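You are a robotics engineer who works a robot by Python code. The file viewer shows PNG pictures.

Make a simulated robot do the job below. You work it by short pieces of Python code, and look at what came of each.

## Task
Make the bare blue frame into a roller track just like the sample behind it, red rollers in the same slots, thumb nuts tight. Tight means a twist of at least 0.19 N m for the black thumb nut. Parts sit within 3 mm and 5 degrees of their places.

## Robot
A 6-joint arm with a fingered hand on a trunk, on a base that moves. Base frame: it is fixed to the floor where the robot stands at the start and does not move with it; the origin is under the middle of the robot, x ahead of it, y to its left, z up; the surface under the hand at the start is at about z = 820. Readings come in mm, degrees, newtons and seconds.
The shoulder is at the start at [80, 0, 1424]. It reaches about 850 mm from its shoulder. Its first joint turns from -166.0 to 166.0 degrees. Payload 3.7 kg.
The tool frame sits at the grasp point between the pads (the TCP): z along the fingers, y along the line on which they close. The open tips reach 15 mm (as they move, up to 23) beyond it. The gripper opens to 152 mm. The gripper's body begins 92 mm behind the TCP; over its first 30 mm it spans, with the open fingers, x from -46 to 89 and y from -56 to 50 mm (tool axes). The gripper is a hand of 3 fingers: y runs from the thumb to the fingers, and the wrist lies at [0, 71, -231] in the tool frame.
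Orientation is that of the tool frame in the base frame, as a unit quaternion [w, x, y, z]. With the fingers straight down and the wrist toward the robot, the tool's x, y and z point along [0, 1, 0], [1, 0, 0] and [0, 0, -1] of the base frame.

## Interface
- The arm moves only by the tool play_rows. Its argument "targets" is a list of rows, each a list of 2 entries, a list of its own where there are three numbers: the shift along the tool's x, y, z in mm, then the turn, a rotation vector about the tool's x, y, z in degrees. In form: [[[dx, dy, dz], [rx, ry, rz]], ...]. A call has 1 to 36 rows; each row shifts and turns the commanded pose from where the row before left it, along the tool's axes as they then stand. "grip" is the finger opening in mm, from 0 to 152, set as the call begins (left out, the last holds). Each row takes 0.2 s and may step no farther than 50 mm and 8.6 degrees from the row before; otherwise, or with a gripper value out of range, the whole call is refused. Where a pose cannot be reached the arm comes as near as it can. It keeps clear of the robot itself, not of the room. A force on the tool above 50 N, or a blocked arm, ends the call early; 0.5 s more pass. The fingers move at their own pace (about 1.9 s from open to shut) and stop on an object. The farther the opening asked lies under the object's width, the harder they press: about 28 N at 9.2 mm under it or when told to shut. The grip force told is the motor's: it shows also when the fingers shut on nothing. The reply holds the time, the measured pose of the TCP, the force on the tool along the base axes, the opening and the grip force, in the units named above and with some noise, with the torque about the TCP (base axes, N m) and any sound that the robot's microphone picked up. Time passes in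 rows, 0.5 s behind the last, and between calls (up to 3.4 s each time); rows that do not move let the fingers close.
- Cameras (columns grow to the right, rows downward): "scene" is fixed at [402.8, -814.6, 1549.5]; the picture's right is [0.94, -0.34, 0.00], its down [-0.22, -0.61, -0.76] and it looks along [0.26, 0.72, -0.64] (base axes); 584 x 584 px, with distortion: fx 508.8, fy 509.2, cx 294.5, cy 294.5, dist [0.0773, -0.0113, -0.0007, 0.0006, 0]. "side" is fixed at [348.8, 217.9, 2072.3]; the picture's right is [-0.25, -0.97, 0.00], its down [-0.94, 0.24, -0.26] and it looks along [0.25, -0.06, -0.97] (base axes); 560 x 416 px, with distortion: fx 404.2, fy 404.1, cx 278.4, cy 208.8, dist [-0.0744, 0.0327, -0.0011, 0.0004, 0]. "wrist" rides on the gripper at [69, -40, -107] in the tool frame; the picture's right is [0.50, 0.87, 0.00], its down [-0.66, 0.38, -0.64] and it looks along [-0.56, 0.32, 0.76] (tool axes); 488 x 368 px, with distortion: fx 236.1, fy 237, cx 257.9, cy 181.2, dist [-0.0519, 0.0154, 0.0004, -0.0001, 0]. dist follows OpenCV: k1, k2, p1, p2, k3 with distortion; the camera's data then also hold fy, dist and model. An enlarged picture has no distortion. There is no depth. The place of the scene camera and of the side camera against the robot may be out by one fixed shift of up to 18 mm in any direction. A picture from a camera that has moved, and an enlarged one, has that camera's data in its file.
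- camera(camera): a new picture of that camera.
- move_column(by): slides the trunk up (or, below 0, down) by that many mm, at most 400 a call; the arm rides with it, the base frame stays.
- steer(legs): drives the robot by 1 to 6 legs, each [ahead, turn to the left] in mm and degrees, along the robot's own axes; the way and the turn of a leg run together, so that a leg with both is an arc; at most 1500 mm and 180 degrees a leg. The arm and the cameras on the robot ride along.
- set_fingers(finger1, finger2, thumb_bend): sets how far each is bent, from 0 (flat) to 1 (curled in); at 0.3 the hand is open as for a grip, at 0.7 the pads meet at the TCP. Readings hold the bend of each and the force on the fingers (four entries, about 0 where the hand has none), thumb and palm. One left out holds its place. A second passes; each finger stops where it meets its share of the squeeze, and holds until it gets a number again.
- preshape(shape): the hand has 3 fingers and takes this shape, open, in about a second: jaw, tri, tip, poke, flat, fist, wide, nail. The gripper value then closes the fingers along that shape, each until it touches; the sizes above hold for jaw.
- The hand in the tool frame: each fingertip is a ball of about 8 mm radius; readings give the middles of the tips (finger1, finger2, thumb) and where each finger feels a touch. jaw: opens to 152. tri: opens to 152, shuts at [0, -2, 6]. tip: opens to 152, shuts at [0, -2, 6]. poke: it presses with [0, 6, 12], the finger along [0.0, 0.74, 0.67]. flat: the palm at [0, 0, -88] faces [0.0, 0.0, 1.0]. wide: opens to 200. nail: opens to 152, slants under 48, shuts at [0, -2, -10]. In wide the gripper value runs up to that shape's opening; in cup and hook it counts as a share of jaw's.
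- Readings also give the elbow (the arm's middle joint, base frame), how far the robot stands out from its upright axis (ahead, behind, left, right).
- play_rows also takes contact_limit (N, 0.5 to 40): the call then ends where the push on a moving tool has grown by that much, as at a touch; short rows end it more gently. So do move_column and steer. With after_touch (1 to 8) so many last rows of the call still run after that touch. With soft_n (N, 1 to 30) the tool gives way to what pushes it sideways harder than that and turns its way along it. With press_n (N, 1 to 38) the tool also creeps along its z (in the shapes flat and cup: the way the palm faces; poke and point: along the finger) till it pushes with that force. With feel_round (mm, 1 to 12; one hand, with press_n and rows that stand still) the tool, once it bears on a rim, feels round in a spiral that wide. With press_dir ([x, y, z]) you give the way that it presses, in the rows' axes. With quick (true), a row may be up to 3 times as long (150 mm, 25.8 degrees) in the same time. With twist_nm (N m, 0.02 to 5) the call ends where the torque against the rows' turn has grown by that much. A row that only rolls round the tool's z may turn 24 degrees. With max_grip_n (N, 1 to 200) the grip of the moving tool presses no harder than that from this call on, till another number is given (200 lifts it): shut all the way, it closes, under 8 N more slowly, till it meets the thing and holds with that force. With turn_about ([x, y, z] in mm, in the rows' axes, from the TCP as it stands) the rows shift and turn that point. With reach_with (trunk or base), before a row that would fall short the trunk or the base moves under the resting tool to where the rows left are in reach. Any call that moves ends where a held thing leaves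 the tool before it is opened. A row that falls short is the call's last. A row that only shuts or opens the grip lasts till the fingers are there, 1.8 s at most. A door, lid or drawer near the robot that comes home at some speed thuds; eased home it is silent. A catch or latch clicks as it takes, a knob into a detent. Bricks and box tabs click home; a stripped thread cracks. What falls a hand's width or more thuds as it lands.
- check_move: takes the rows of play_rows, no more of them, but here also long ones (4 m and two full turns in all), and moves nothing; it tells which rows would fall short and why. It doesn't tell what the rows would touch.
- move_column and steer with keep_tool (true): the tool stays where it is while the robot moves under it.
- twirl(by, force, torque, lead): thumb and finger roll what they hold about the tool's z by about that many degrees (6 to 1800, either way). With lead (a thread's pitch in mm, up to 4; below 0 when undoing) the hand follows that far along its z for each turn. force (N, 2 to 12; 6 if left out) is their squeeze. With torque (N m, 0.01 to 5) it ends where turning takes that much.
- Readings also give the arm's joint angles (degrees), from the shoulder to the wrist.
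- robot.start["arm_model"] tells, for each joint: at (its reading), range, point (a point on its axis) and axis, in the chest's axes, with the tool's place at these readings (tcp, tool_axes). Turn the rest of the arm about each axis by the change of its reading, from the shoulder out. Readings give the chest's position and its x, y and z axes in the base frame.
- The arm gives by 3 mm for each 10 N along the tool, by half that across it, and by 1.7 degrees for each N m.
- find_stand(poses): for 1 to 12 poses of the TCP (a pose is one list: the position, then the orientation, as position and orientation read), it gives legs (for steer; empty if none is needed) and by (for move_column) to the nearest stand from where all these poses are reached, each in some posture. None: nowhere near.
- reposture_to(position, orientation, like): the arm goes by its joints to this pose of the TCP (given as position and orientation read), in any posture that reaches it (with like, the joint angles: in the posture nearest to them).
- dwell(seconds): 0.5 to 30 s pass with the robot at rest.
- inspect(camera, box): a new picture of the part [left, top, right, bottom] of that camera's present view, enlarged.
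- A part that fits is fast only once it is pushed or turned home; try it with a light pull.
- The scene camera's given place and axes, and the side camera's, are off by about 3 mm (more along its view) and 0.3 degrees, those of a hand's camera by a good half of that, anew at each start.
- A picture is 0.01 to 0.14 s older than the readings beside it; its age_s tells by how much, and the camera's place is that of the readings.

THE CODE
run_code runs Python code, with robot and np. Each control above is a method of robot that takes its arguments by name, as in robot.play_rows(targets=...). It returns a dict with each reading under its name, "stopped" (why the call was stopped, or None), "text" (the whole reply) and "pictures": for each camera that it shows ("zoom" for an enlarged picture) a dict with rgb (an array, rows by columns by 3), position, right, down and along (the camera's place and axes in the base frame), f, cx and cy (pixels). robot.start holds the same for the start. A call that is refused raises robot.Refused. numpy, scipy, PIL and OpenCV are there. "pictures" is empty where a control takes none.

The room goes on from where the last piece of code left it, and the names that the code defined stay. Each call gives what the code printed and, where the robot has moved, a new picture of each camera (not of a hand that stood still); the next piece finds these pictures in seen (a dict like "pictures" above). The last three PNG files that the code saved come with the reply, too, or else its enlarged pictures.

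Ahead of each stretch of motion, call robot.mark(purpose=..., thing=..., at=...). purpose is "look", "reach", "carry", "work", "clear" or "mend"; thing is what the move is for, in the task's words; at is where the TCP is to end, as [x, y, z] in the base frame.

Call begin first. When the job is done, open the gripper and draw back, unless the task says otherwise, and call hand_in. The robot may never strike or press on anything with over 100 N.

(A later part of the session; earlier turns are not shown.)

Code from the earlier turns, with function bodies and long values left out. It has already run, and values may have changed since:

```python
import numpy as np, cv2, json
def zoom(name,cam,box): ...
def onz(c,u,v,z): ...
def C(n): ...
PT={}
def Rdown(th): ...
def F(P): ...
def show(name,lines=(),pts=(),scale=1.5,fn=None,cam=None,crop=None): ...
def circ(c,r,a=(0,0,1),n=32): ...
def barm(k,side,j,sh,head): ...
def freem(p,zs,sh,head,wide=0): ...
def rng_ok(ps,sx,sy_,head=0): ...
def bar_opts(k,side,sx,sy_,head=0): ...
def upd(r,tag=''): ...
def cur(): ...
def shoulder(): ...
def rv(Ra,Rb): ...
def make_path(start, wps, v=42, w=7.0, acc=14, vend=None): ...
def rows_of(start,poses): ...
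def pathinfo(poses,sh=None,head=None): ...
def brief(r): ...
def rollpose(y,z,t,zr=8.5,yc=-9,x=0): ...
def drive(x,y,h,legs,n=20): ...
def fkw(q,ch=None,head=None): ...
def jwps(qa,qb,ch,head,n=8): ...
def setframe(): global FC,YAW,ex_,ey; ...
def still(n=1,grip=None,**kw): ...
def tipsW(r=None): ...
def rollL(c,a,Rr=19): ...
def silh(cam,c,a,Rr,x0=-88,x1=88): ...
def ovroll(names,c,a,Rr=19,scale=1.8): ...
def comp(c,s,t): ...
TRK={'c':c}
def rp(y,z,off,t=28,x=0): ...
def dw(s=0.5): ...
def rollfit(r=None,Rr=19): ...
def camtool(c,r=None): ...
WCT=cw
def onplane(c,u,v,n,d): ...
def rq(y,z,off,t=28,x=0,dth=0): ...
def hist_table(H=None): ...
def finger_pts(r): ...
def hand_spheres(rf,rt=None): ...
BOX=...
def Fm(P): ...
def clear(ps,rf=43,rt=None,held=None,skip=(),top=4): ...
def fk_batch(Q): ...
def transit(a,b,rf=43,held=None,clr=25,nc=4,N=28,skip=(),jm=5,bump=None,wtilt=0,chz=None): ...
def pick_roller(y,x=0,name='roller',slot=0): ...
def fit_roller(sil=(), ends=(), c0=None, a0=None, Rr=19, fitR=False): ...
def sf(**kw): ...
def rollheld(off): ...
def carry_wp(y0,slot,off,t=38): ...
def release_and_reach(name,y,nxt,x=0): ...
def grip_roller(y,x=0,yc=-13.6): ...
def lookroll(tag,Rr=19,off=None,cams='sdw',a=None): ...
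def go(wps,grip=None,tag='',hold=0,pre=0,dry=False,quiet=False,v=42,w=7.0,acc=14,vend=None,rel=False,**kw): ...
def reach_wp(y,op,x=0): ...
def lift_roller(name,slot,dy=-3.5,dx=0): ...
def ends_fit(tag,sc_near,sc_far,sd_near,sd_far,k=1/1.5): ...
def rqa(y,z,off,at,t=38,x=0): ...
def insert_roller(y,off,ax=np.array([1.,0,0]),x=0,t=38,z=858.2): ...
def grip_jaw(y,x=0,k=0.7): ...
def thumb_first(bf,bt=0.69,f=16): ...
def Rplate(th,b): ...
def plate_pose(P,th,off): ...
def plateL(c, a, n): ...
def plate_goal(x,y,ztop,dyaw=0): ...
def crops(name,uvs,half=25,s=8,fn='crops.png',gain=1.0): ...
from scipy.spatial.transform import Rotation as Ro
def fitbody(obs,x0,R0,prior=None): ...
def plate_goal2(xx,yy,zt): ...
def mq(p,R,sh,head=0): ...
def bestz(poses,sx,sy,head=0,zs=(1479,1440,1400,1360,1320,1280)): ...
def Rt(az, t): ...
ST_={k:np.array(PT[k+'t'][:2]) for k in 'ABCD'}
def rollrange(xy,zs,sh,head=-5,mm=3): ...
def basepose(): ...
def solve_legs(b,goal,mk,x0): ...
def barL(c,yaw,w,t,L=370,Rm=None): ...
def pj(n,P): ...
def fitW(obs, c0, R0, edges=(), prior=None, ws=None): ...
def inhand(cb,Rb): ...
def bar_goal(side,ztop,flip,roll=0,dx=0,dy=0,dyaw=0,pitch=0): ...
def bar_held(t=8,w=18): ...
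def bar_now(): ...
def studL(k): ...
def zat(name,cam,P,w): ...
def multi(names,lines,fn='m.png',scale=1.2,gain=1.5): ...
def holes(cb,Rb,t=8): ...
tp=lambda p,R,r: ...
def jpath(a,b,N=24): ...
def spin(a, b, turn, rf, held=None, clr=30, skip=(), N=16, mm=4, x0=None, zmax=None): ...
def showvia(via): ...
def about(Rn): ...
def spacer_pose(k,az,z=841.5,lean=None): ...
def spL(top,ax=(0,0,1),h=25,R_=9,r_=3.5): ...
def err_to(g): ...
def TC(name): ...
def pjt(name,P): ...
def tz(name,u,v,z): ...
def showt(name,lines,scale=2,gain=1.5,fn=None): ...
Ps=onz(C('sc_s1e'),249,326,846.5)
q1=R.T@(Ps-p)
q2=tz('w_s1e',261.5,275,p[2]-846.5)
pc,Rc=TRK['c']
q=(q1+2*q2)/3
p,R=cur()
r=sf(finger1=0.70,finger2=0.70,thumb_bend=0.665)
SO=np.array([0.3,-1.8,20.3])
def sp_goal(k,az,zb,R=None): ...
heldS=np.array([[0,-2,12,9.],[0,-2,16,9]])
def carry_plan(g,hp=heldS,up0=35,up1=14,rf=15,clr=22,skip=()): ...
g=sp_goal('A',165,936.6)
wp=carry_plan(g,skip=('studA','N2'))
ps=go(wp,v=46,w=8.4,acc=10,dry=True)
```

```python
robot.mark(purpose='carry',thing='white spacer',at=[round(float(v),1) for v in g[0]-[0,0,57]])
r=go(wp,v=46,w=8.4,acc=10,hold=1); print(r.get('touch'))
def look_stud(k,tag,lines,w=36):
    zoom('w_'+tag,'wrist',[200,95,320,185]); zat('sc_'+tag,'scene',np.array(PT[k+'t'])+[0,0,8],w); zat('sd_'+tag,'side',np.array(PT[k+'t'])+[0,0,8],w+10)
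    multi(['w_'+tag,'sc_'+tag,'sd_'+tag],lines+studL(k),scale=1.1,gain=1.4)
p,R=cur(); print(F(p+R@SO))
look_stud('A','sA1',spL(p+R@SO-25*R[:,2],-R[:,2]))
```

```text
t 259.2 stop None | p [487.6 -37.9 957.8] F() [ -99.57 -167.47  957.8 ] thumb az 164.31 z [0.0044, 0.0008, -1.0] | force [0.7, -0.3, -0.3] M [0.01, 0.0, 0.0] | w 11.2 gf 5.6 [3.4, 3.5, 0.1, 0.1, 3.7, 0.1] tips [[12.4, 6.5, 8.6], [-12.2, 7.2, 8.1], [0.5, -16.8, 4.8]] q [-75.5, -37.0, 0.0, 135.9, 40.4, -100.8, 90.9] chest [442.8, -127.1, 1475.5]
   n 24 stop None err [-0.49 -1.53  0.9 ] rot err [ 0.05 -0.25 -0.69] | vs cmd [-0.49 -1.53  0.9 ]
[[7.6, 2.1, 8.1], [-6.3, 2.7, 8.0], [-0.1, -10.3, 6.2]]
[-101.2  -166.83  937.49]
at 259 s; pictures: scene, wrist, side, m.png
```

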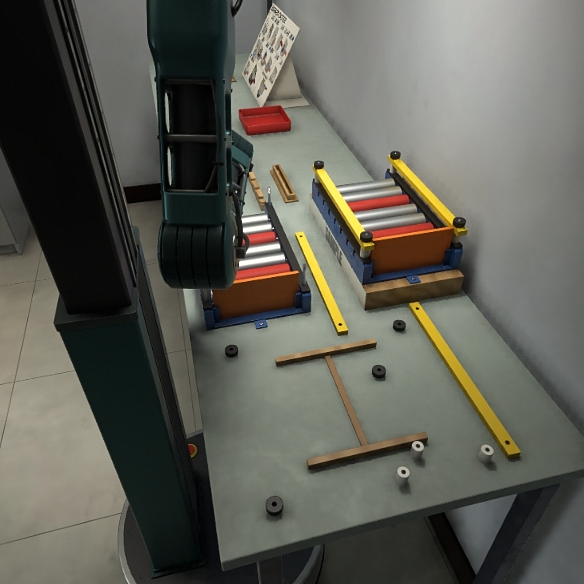

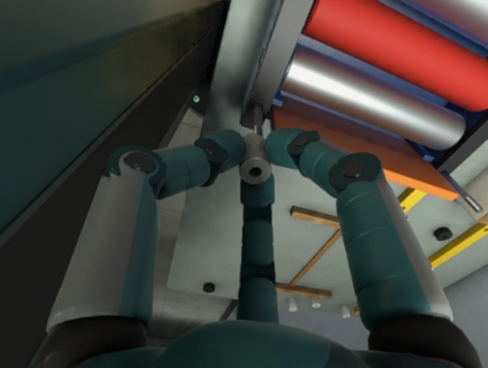

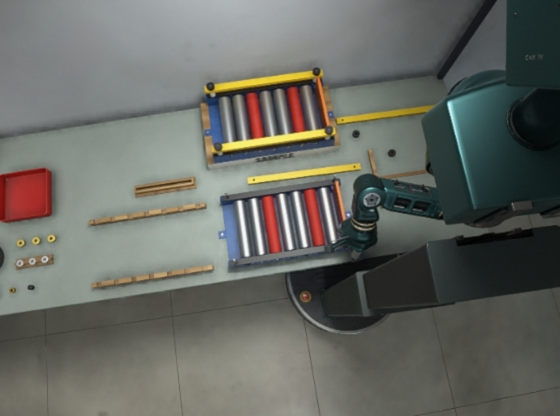

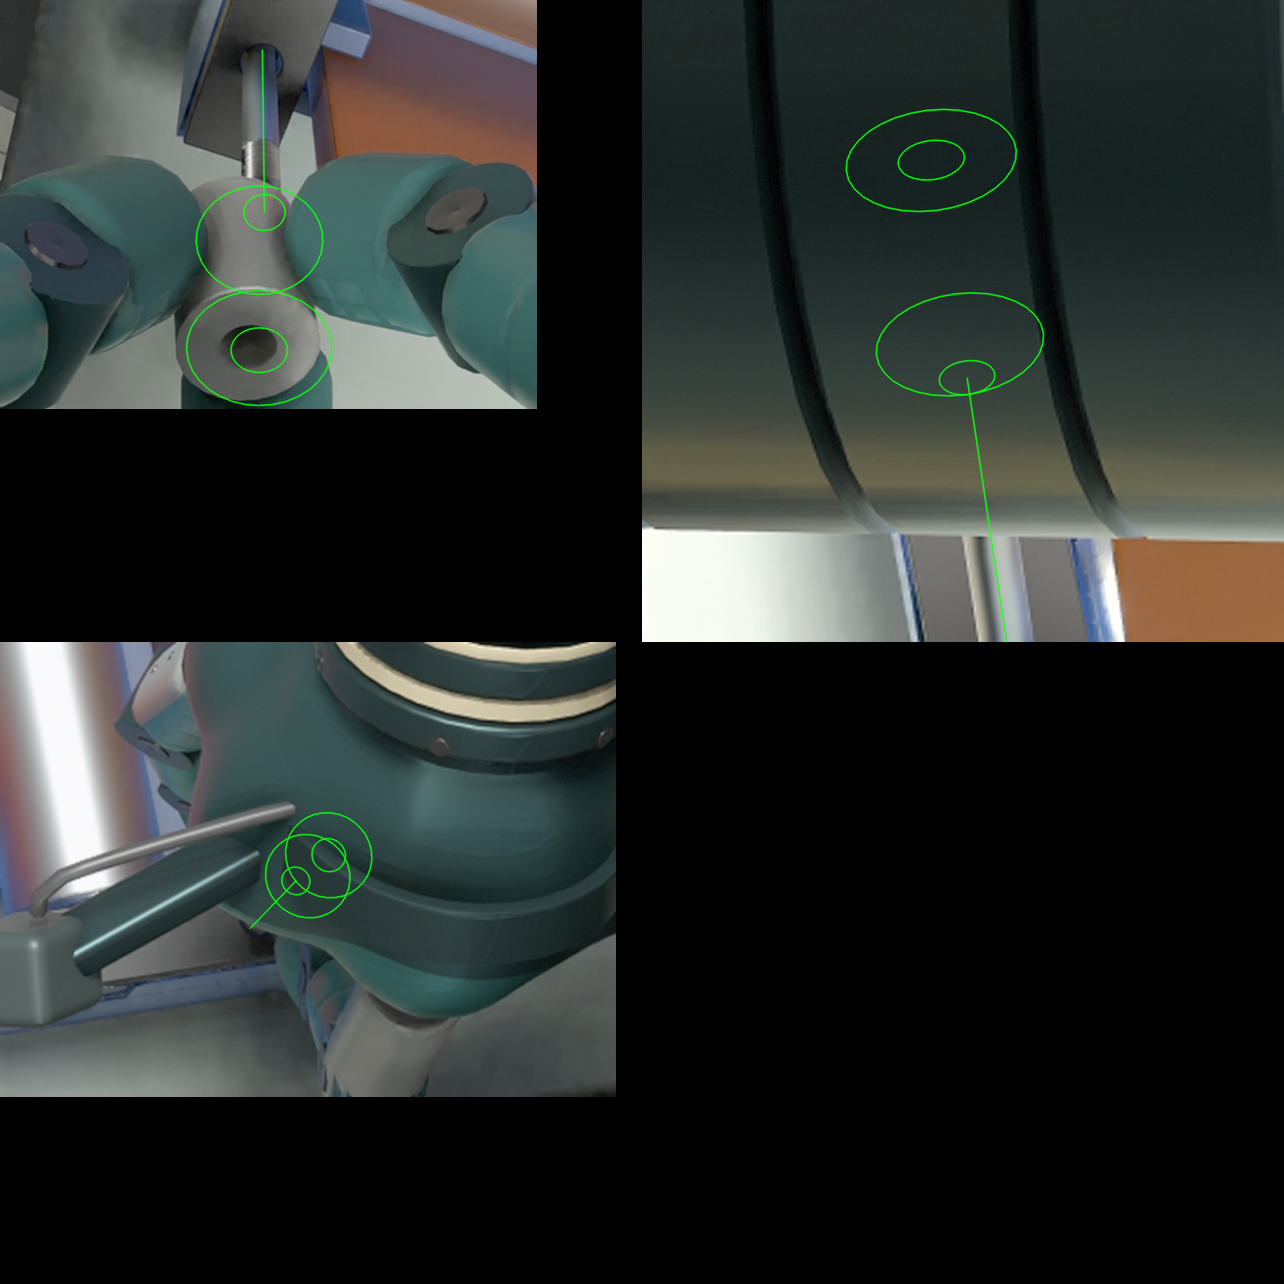

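```python
for z in (917.6,916.6,915.6,914.6,913.6):
    cc=np.array([pj('sc_A5',q) for q in circ(np.r_[ST_['A'],z],3)]); print(z,cc[:,1].max())
crops('sc_A5',[(271,203)],half=20,s=10,gain=1.2,fn='c1.png')
zoom('w_sA2','wrist',[216,102,300,186])
p,R=cur(); zthread=915.6
def studT(k,d=(0,0)):
    p,R=cur(); T=lambda P:R.T@(np.array(P)-p)+[d[0],d[1],0]
    return [np.array([T(q) for q in circ(np.r_[ST_[k],z],3)]) for z in (931.6,zthread,879.3)]+[np.array([T(np.r_[ST_[k],z]) for z in (931.6,879.3)])]
showt('w_sA2',studT('A')+spL(SO-[0,0,25],(0,0,-1)),scale=2.5,gain=1.3)
```

```text
917.6 201.8888028270526
916.6 205.77269607762423
915.6 209.6515516124563
914.6 213.525379226668
913.6 217.39418869000139
at 259 s; pictures: c1.png, ot_w_sA2.png
```

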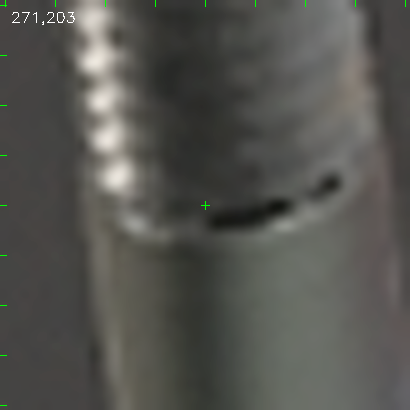

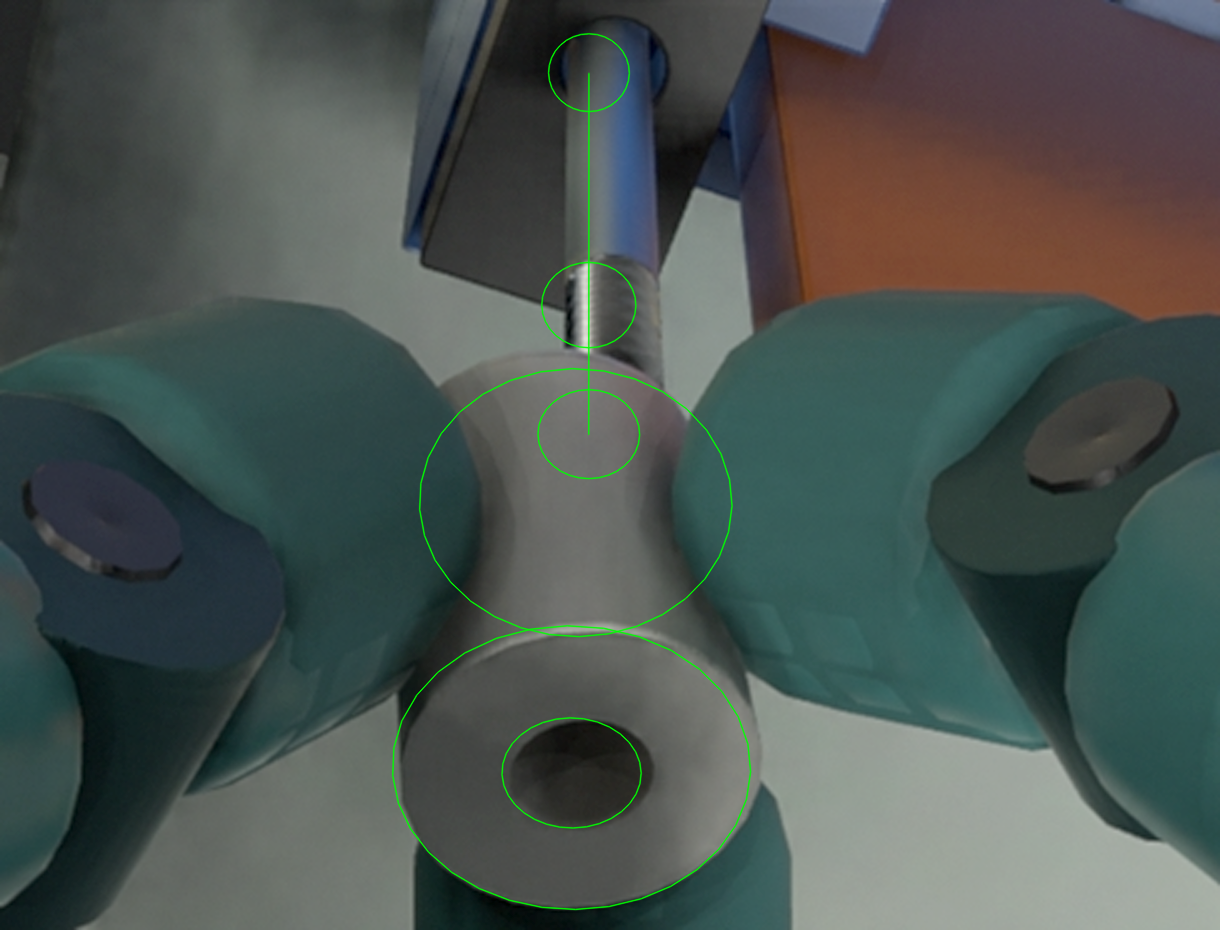

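```python
zthread=916.6
UC=np.array(WCT['position'][:2])/np.linalg.norm(WCT['position'][:2]); UC=np.r_[UC,0]  # toward the camera, tool axes
def stud_tool(name,u,v,s=2.5):
    p,R=cur(); zt=(R.T@(np.r_[p[:2],zthread]-p))[2]
    e=tz(name,(u+.5)/s-.5,(v+.5)/s-.5,zt)-3*UC
    return e+(R.T@np.array([0,0,1.]))*(931.6-zthread)
def sp_tool(name,top,edge,zb,s=2.5,h=25,rad=9):
    t=tz(name,(top[0]+.5)/s-.5,(top[1]+.5)/s-.5,zb-h); b=tz(name,(edge[0]+.5)/s-.5,(edge[1]+.5)/s-.5,zb)-rad*UC
    return t,b
st=stud_tool('w_sA2',612,254); t,b=sp_tool('w_sA2',(581,767),(566,350),20.3)
print(st,t,b,'tilt',np.degrees((b-t)[:2]/25),'err',st-b, 'stud by reading',R.T@(np.r_[ST_['A'],931.6]-p))
# size check of the top face for its depth
print(np.linalg.norm(tz('w_sA2',399/2.5,760/2.5,-4.7)-tz('w_sA2',761/2.5,760/2.5,-4.7)))
```

```text
[ 3.48 -1.09 26.2 ] [ 0.9  -1.57 -4.7 ] [ 1.03 -2.77 20.3 ] tilt [ 0.3  -2.75] err [2.44 1.68 5.9 ] stud by reading [ 1.83 -1.85 26.2 ]
18.131216466716584
at 259 s; pictures: none, as the robot has not moved
```

```python
def align_cmd(st,t,b,gain=1.0):
    pc,Rc=TRK['c']; p,R=cur()
    ax=R@(b-t); ax/=np.linalg.norm(ax); rv=np.cross(ax,[0,0,-1.]); D=Ro.from_rotvec(rv).as_matrix()
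    d=R@(st-b); gap=-d[2]; d[2]=0
    pn=pc+gain*d+(np.eye(3)-D)@(R@b)
    return pn,D@Rc,gap
pn,Rn,gap=align_cmd(st,t,b); print(pn-TRK['c'][0],gap)
r=go([(pn+[0,0,-1.5],Rn,1,3),(pn+[0,0,-gap-3],Rn,1,2.5),(pn+[0,0,-gap-51.3],Rn,0,6)],v=6,acc=4,contact_limit=2.5); print(r.get('touch'))
zoom('w_sA3','wrist',[200,95,320,200]); showt('w_sA3',studT('A'),scale=2,gain=1.3)
zat('sc_sA3','scene',np.r_[ST_['A'],895],50)
```

```text
[1.48 2.29 0.11] 5.8881116953059225
t 262.4 stop None | p [489.8 -36.1 900.9] F() [ -97.55 -165.48  900.9 ] thumb az 164.89 z [0.0385, -0.0108, -0.9992] | force [-0.3, 0.6, 0.7] M [0.03, 0.01, 0.0] | w 11.1 gf 5.6 [3.6, 3.6, 0.1, 0.0, 4.2, 0.0] tips [[12.4, 6.5, 8.6], [-12.2, 7.2, 8.1], [0.5, -16.8, 4.8]] q [-80.4, -35.6, 0.0, 123.5, 37.7, -89.4, 87.3] chest [442.7, -127.2, 1475.5]
   n 13 stop None err [ 0.23 -2.02  1.08] rot err [ 0.46  0.1  -0.11] | vs cmd [ 0.23 -2.02  1.08]
[[6.5, 1.2, 8.9], [-7.3, 1.6, 8.2], [-0.4, -10.0, 6.5]]
at 262 s; pictures: scene, wrist, side, ot_w_sA3.png
```

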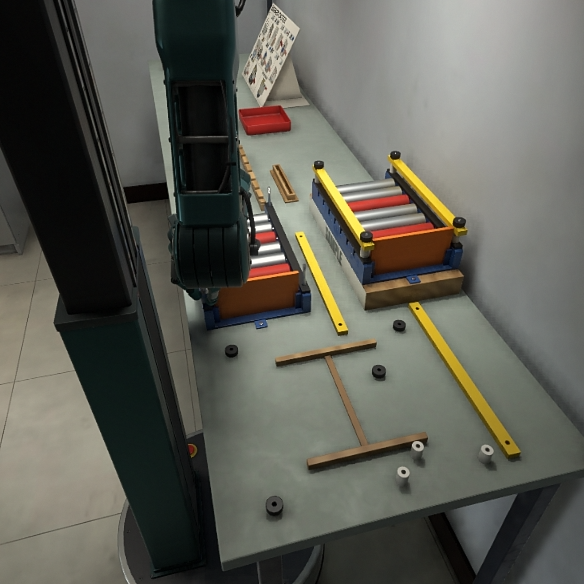

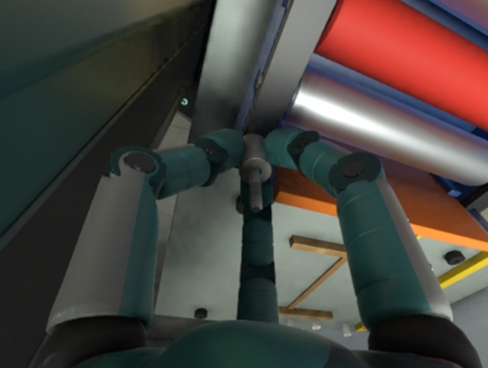

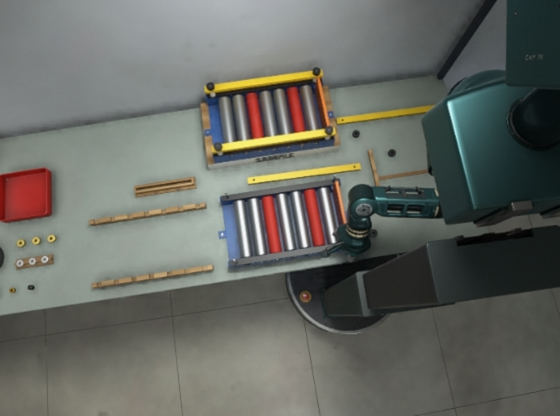

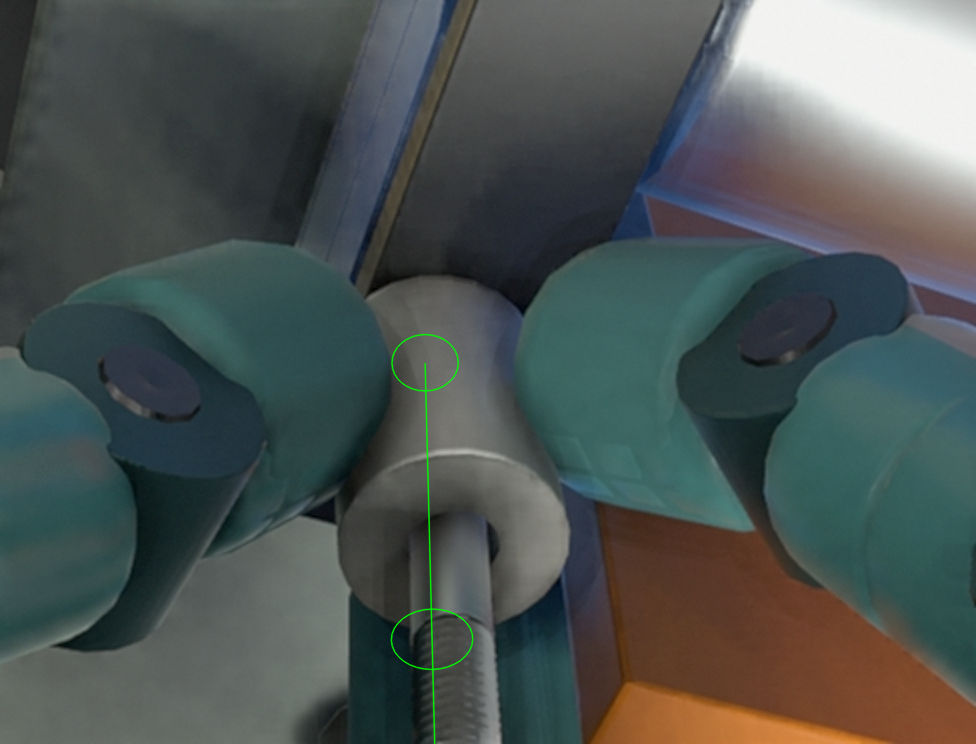

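```python
fA=F(np.r_[ST_['A'],0]); BOX['spA']=([fA[0]-9,fA[1]-9,870],[fA[0]+9,fA[1]+9,904.5])
BOX['hrack']=([-2,-540,820],[208,-526,836]); print(F([558,-414,0]),F([757,-431,0]))
def fetch_plan(g,up0,skip,hover=15,rf=24,R0=None,clr=24):
    pc,Rc=TRK['c']
    a=(pc+[0,0,up0],Rc if R0 is None else R0); b=(g[0]+[0,0,45],g[1])
    via=transit(a,b,rf=rf,clr=clr,skip=skip)
    return [(a[0],a[1],12)]+[(v_[0],v_[1],30) for v_ in via]+[(b[0],b[1],15),(g[0]+[0,0,hover],g[1])]
g=spacer_pose('S2',25,843.5)
wp=fetch_plan(g,66,('S2','studA','hrack'))
ps=go(wp,v=48,w=8.4,acc=12,dry=True); cl=clear(ps[3:-3],rf=24,top=5); print(cl)
if cl[0][1][0]>10:
    robot.mark(purpose='reach',thing='white spacer',at=[round(float(v),1) for v in g[0]])
    r=go(wp,grip=29,pre=1,v=48,w=8.4,acc=12,hold=1)
    zoom('w_s2a','wrist',[200,100,320,190]); p,R=cur(); q=R.T@(PT['S2']-p); print(q); showt('w_s2a',spL(q,(0,0,-1)),scale=2)
    zat('sc_sA4','scene',np.r_[ST_['A'],895],50); show('sc_sA4',lines=spL(np.r_[ST_['A'],904.3]),scale=1)
```

```text
[   4.88 -535.57    0.  ] [ 204.6  -534.33    0.  ]
n=23 margin 4.9 at row 9 q=[ -36.  -18.    0.  132.   28. -110.  110.] maxstep 12
every row is in reach
fingertips at the last pose, as now bent (base frame): [[723.0, -468.0, 850.0], [713.0, -446.0, 850.0], [739.0, -447.0, 853.0]]
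[('studA', (22.1, 0, 35)), ('studB', (23.1, 7, 35)), ('S2', (34.9, 16, 11)), ('plate', (35.8, 0, 35)), ('sampleTop', (37.2, 8, 5))]
t 268.6 stop None | p [ 722.9 -453.3  857.6] F() [ 172.68 -559.65  857.6 ] thumb az 24.75 z [0.0038, 0.0023, -1.0] | force [0.4, 0.6, 0.2] M [0.04, 0.01, 0.0] | w 29.0 gf 0.0 [0.0, 0.1, 0.0, 0.1, 0.0, 0.0] tips [[19.8, 12.0, 6.1], [-19.9, 10.9, 7.3], [0.5, -23.2, 5.8]] q [61.1, 14.1, 0.0, 69.2, 40.3, -87.1, 83.2] chest [442.8, -127.6, 1475.5]
   n 25 stop None err [-4.82 -1.81 -0.9 ] rot err [ 0.13 -0.22 -0.25] | vs cmd [-4.82 -1.81 -0.9 ]
[ 0.38 -5.08 11.17]
at 269 s; pictures: scene, wrist, side, ot_w_s2a.png, ov_sc_sA4.png
```

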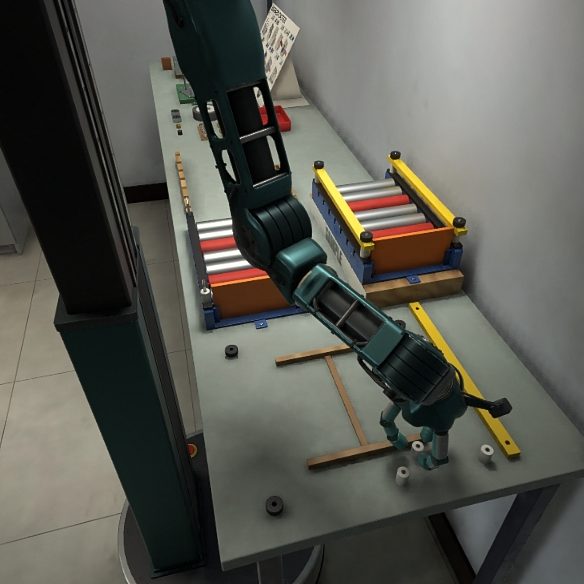

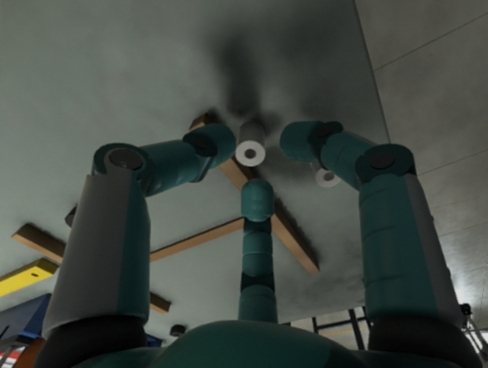

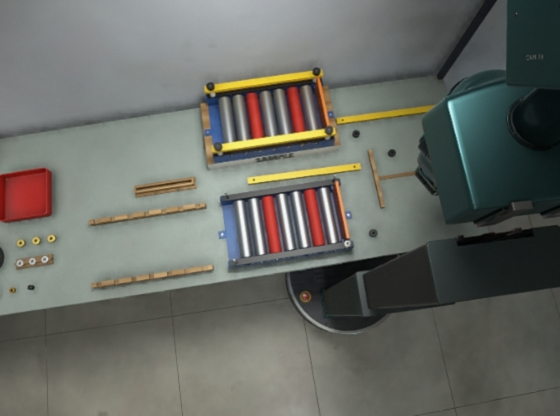

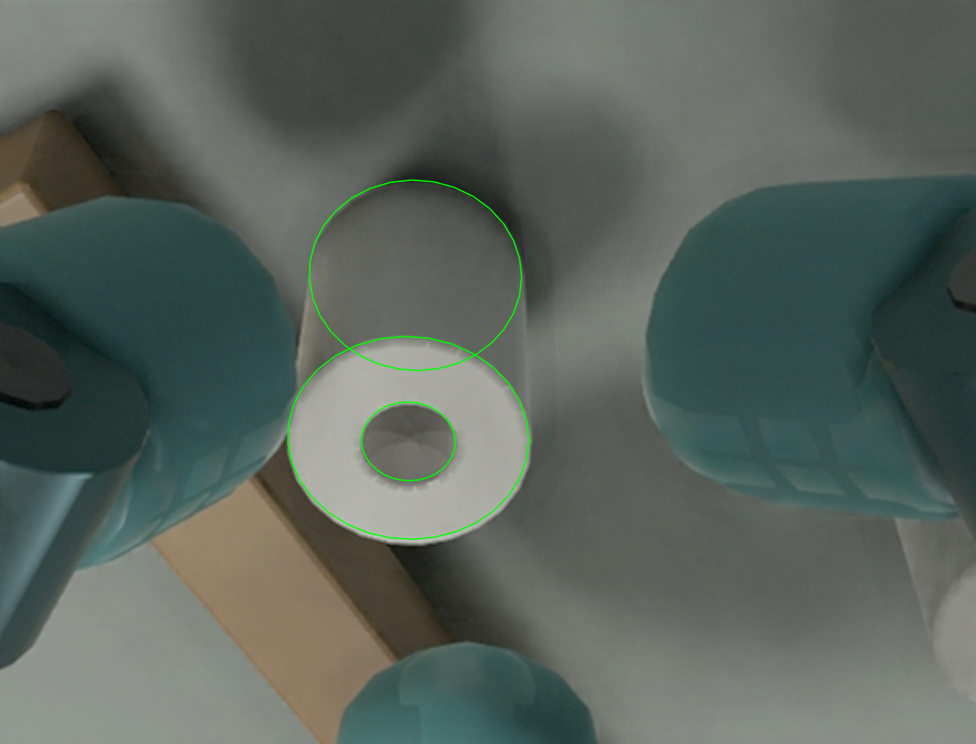

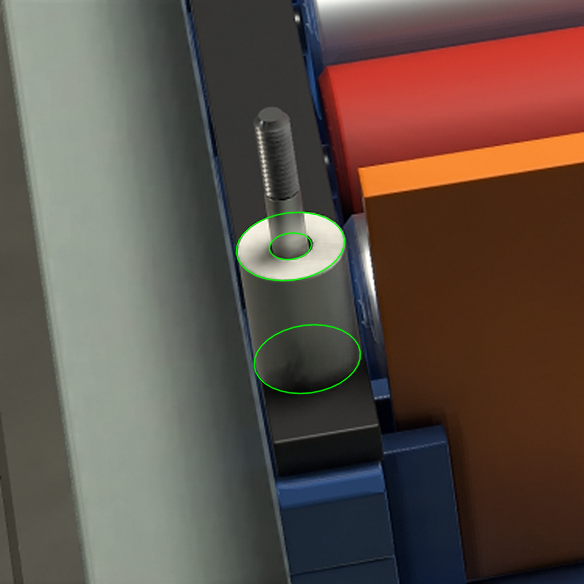

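```python
def centre_down(q,zgoal,v=6,gain=0.95):
    pc,Rc=TRK['c']; p,R=cur()
    d=R@np.array(q,float); d[2]=0; d*=gain; dz=zgoal-p[2]
    return go([(pc+d+[0,0,dz*0.3],Rc,2),(pc+d+[0,0,dz],Rc)],v=v,acc=6,hold=1)
r=centre_down([0.2,-5.0,11.2],843.5)
zoom('w_s2b','wrist',[200,110,320,200]); p,R=cur(); q=R.T@(PT['S2']-p); print(q); showt('w_s2b',spL([0,0,q[2]],(0,0,-1)),scale=2)
```

```text
t 270.1 stop None | p [ 729.4 -452.8  845.3] F() [ 179.1  -558.56  845.3 ] thumb az 24.91 z [0.0055, 0.0012, -1.0] | force [-0.9, -1.9, 2.3] M [-0.01, -0.01, 0.02] | w 28.0 gf 0.1 [0.0, 1.5, 0.0, 0.0, 1.7, 0.0] tips [[19.8, 12.0, 6.1], [-19.3, 11.6, 6.4], [0.1, -21.5, 5.8]] q [60.2, 15.0, 0.0, 65.2, 40.5, -84.1, 81.7] chest [442.5, -127.4, 1475.5]
   n 5 stop None err [-2.75 -3.15  0.9 ] rot err [ 0.07 -0.32 -0.09] | vs cmd [-2.75 -3.15  0.9 ]
[-1.89  0.97 -1.16]
at 270 s; pictures: scene, wrist, side, ot_w_s2b.png
```

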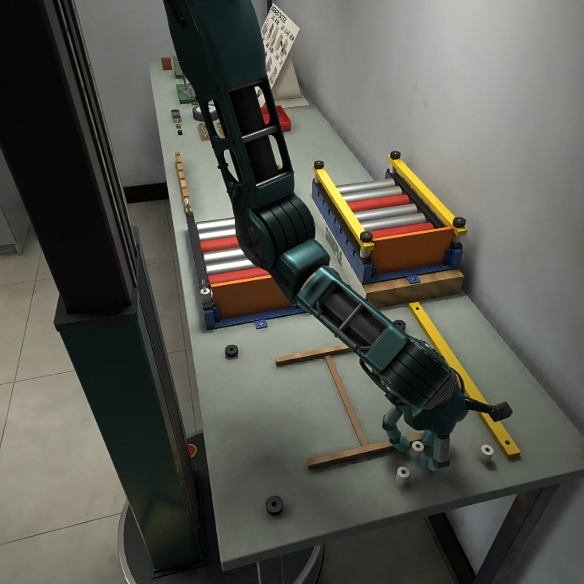

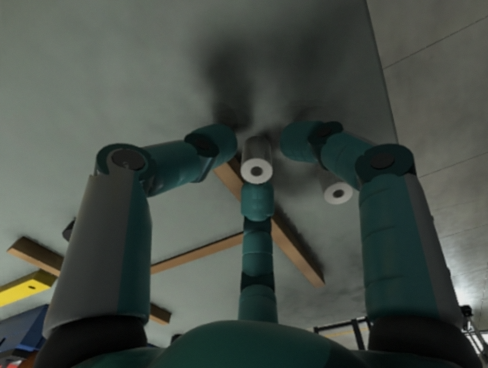

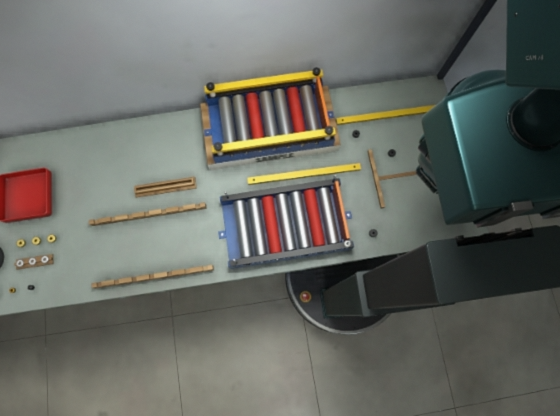

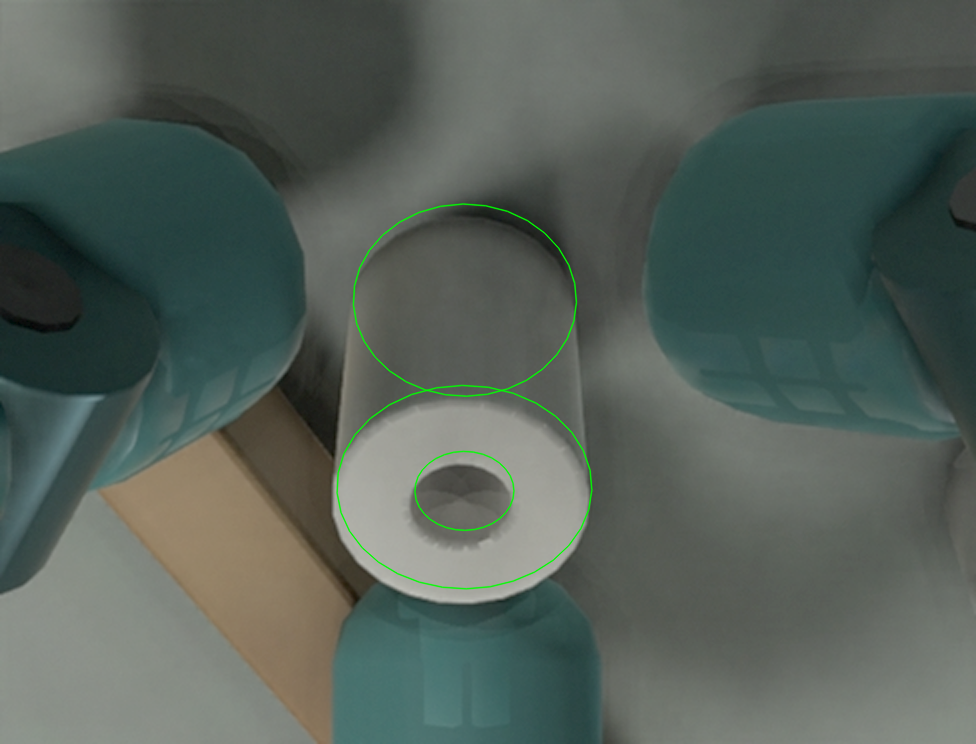

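```python
r=sf(finger1=0.70,finger2=0.70,thumb_bend=0.672); print(r.get('touch'))
zb=cur()[0][2]-821.5
zoom('w_s2c','wrist',[216,102,300,186]); showt('w_s2c',spL([0,0,zb-25],(0,0,-1)),scale=2)
```

```text
t 271.4 stop None | p [ 731.4 -450.   844.8] F() [ 180.84 -555.59  844.8 ] thumb az 24.91 z [0.0038, 0.0023, -1.0] | force [0.5, 0.6, 1.2] M [-0.01, 0.03, 0.02] | w 8.8 gf 2.8 [2.8, 2.4, 0.0, 0.0, 1.0, 0.1] tips [[10.9, 6.7, 7.9], [-15.9, 8.4, 8.6], [0.1, -15.0, 8.9]] q [60.2, 14.9, 0.0, 65.2, 40.5, -84.1, 81.7] chest [442.8, -127.3, 1475.5]
   touch [[3.6, 5.0, 8.2], [-11.7, 6.0, 8.1], [-2.0, -7.6, 9.2]] bend [0.67, 0.64, 0.69]
[[3.6, 5.0, 8.2], [-11.7, 6.0, 8.1], [-2.0, -7.6, 9.2]]
at 271 s; pictures: scene, wrist, side, ot_w_s2c.png
```

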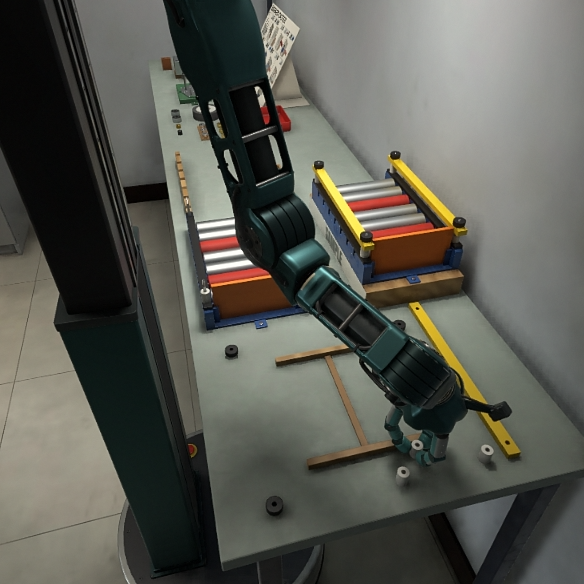

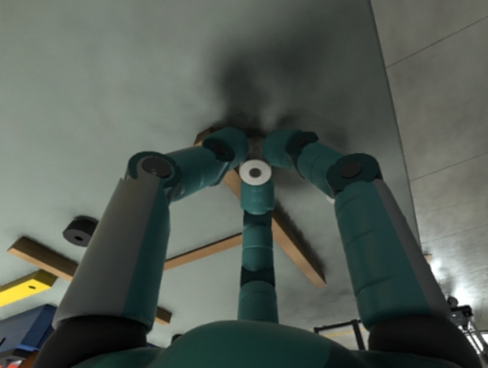

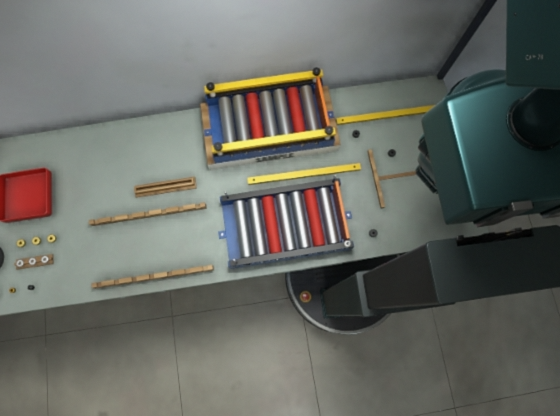

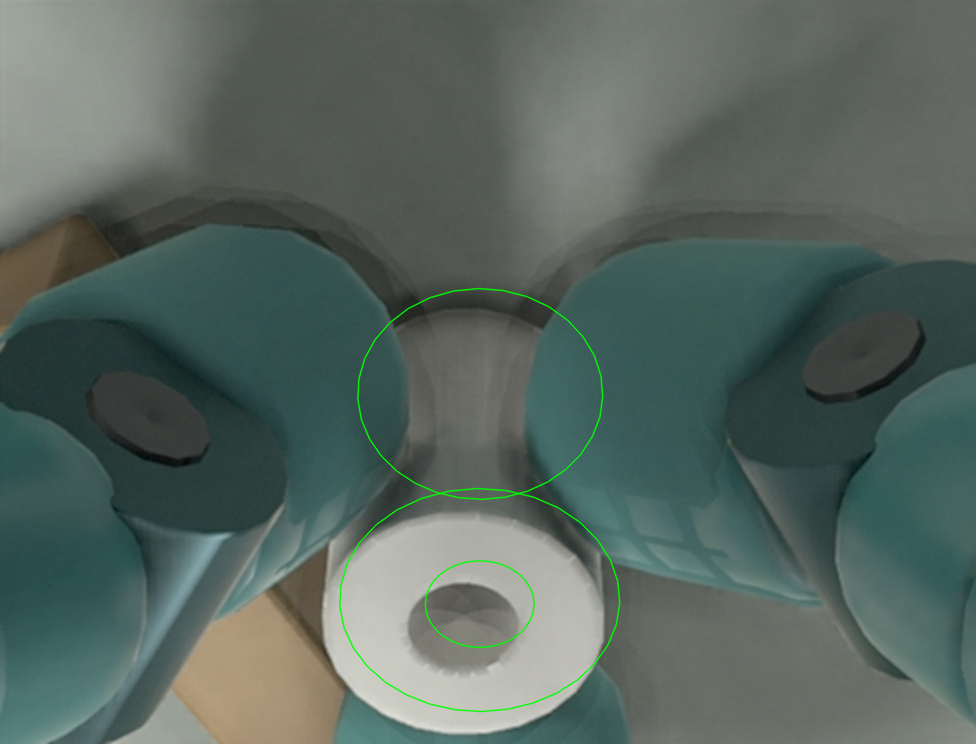

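```python
t,b=sp_tool('w_s2c',(463,626),(470,308),zb,s=2); print(t,b)
SO=b.copy(); heldS=np.array([np.r_[b-[0,0,8],9.],np.r_[b-[0,0,4],9]]); BOX.pop('S2',None)
g=sp_goal('D',150,936.6)
wp=carry_plan(g,skip=('studD','N2','hrack'))
ps=go(wp,v=48,w=8.4,acc=10,dry=True); cl=clear(ps[2:-3],rf=15,held=heldS,top=5); print(cl)
def look_w(k,tag):
    zoom('w_'+tag,'wrist',[216,102,300,186]); showt('w_'+tag,studT(k)+spL(SO-[0,0,25],(0,0,-1)),scale=2.5,gain=1.3)
if cl[0][1][0]>10:
    robot.mark(purpose='carry',thing='white spacer',at=[round(float(v),1) for v in g[0]-[0,0,57]])
    r=go(wp,v=48,w=8.4,acc=10,hold=1); print(r.get('touch')); p,R=cur(); print(F(p+R@SO))
    look_w('D','sD1')
```

```text
[-2.06 -0.02 -1.7 ] [-1.73  0.18 23.3 ]
n=22 margin 5.0 at row 8 q=[  15.  -14.    0.  122.   39. -110.  102.] maxstep 13
every row is in reach
fingertips at the last pose, as now bent (base frame): [[529.0, 300.0, 953.0], [518.0, 275.0, 953.0], [505.0, 301.0, 952.0]]
[('studB', (17.6, 8, 42)), ('hrack', (20.5, 0, 42)), ('studD', (34.6, 16, 35)), ('plate', (34.7, 8, 42)), ('table', (35.0, 0, 42))]
t 276.2 stop None | p [518.4 292.4 959.7] F() [-99.07 164.26 959.7 ] thumb az 149.84 z [0.0017, 0.001, -1.0] | force [0.8, 0.0, -0.7] M [-0.01, 0.01, -0.04] | w 8.4 gf 2.5 [2.3, 1.8, 0.1, 0.0, 0.9, 0.0] tips [[10.9, 6.7, 7.9], [-14.3, 9.0, 8.6], [0.1, -15.0, 8.9]] q [-89.1, 17.6, 0.0, 86.4, 36.5, -87.2, 115.7] chest [442.9, -127.2, 1475.5]
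   n 23 stop None err [ 1.05 -2.28 -0.2 ] rot err [ 0.06 -0.1  -0.16] | vs cmd [ 1.05 -2.28 -0.2 ]
[[4.0, 5.3, 7.9], [-10.5, 5.2, 6.6], [-2.2, -7.8, 8.4]]
[-99.59 162.64 936.4 ]
at 276 s; pictures: scene, wrist, side, ot_w_sD1.png
```

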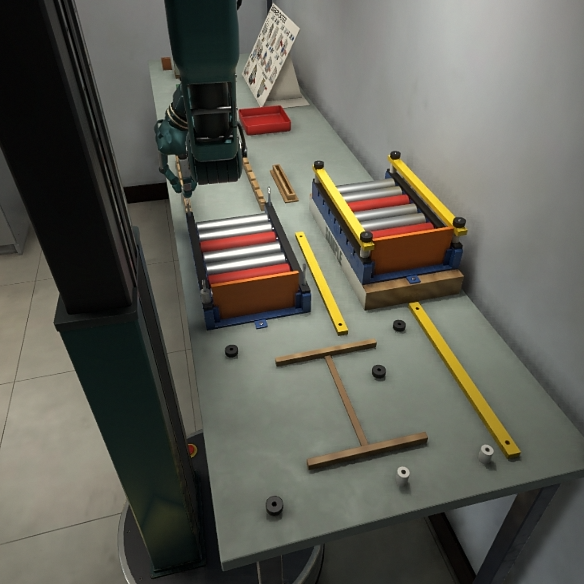

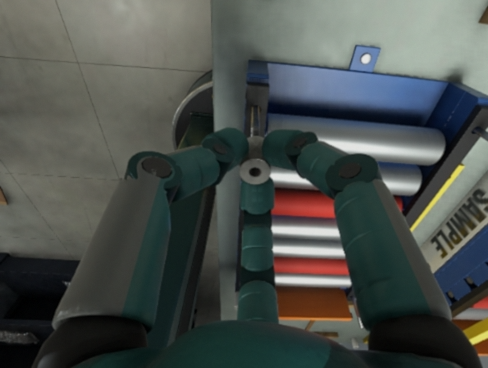

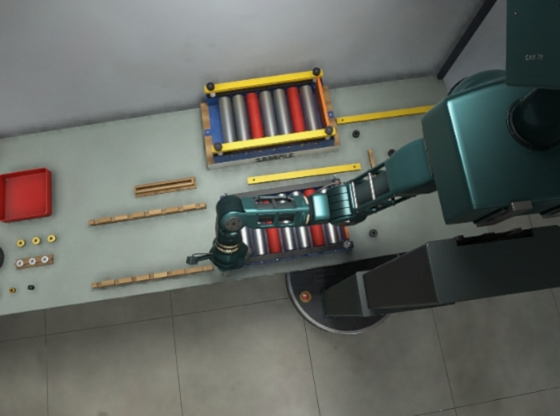

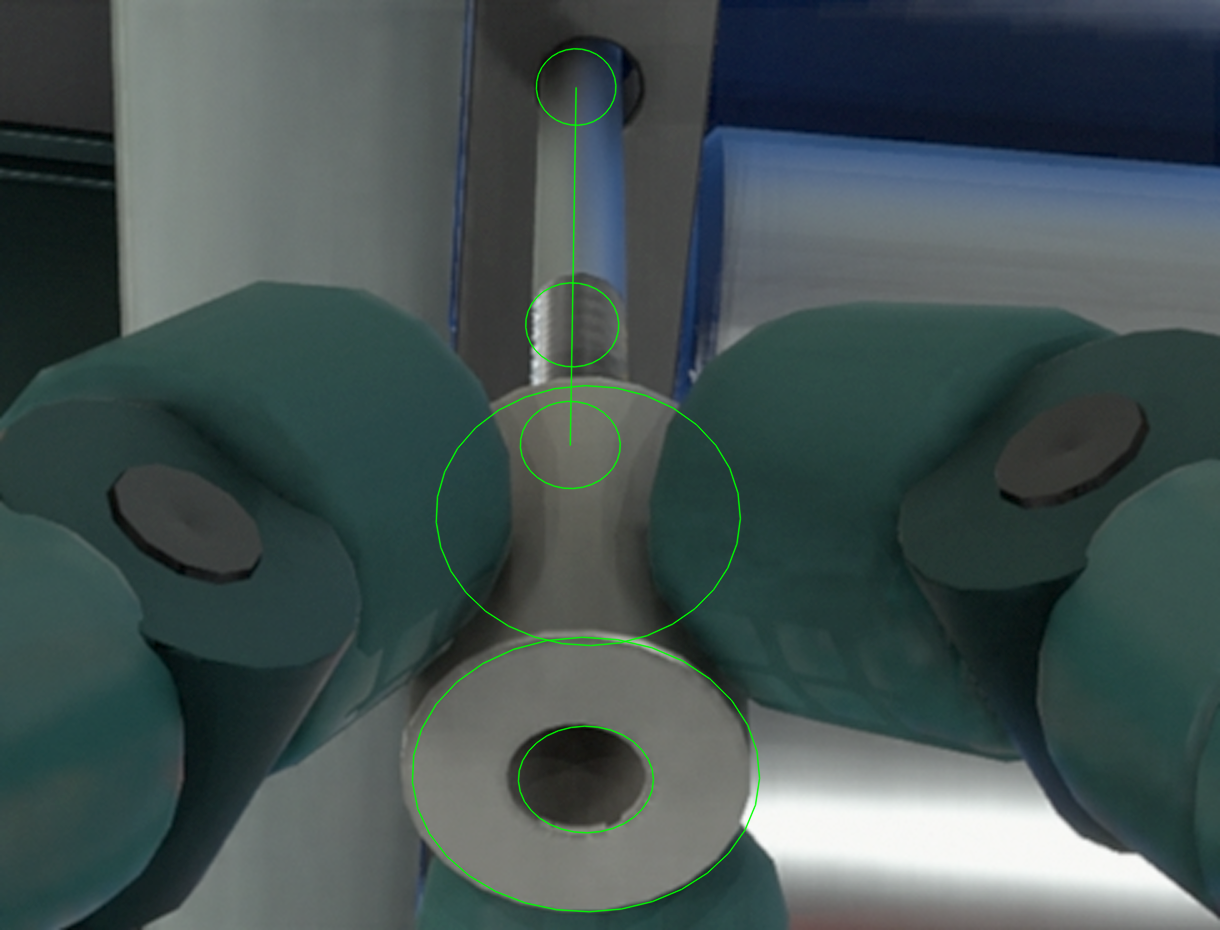

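```python
st=stud_tool('w_sD1',580,273); t,b=sp_tool('w_sD1',(578,771),(583,376),zb)
print(st,t,b,'tilt',np.degrees((b-t)[:2]/25),'err',st-b)
pn,Rn,gap=align_cmd(st,t,b); print(pn-TRK['c'][0],gap)
def slide_on(pn,Rn,gap):
    r=go([(pn+[0,0,-1.5],Rn,1,3),(pn+[0,0,-gap-3],Rn,1,2.5),(pn+[0,0,-gap-51.8],Rn,0,6)],v=6,acc=4,contact_limit=2.5); print(r.get('touch')); return r
r=slide_on(pn,Rn,gap)
zoom('w_sD3','wrist',[200,95,320,200]); showt('w_sD3',studT('D'),scale=1.5,gain=1.3)
```

```text
[ 0.5  -1.75 28.1 ] [-1.42 -0.44 -1.7 ] [-1.36 -0.34 23.3 ] tilt [0.14 0.24] err [ 1.86 -1.41  4.8 ]
[-0.13  2.34 -0.01] 4.798125161612271
t 279.4 stop None | p [517.4 295.4 905.6] F() [-100.34  167.15  905.6 ] thumb az 149.75 z [-0.0047, 0.0042, -1.0] | force [0.3, 0.6, -1.2] M [-0.01, 0.0, 0.02] | w 8.4 gf 2.8 [2.5, 1.9, 0.0, 0.1, 1.0, 0.0] tips [[10.9, 6.7, 7.9], [-14.3, 9.0, 8.6], [0.1, -15.0, 8.9]] q [-89.0, 17.8, 0.0, 74.0, 38.0, -77.4, 108.1] chest [442.9, -126.9, 1475.5]
   n 13 stop None err [ 0.17 -1.62  2.31] rot err [ 0.3  -0.1  -0.26] | vs cmd [ 0.17 -1.62  2.31]
[[5.8, 5.2, 7.8], [-8.0, 5.0, 7.9], [-2.6, -8.0, 8.9]]
at 279 s; pictures: scene, wrist, side, ot_w_sD3.png
```

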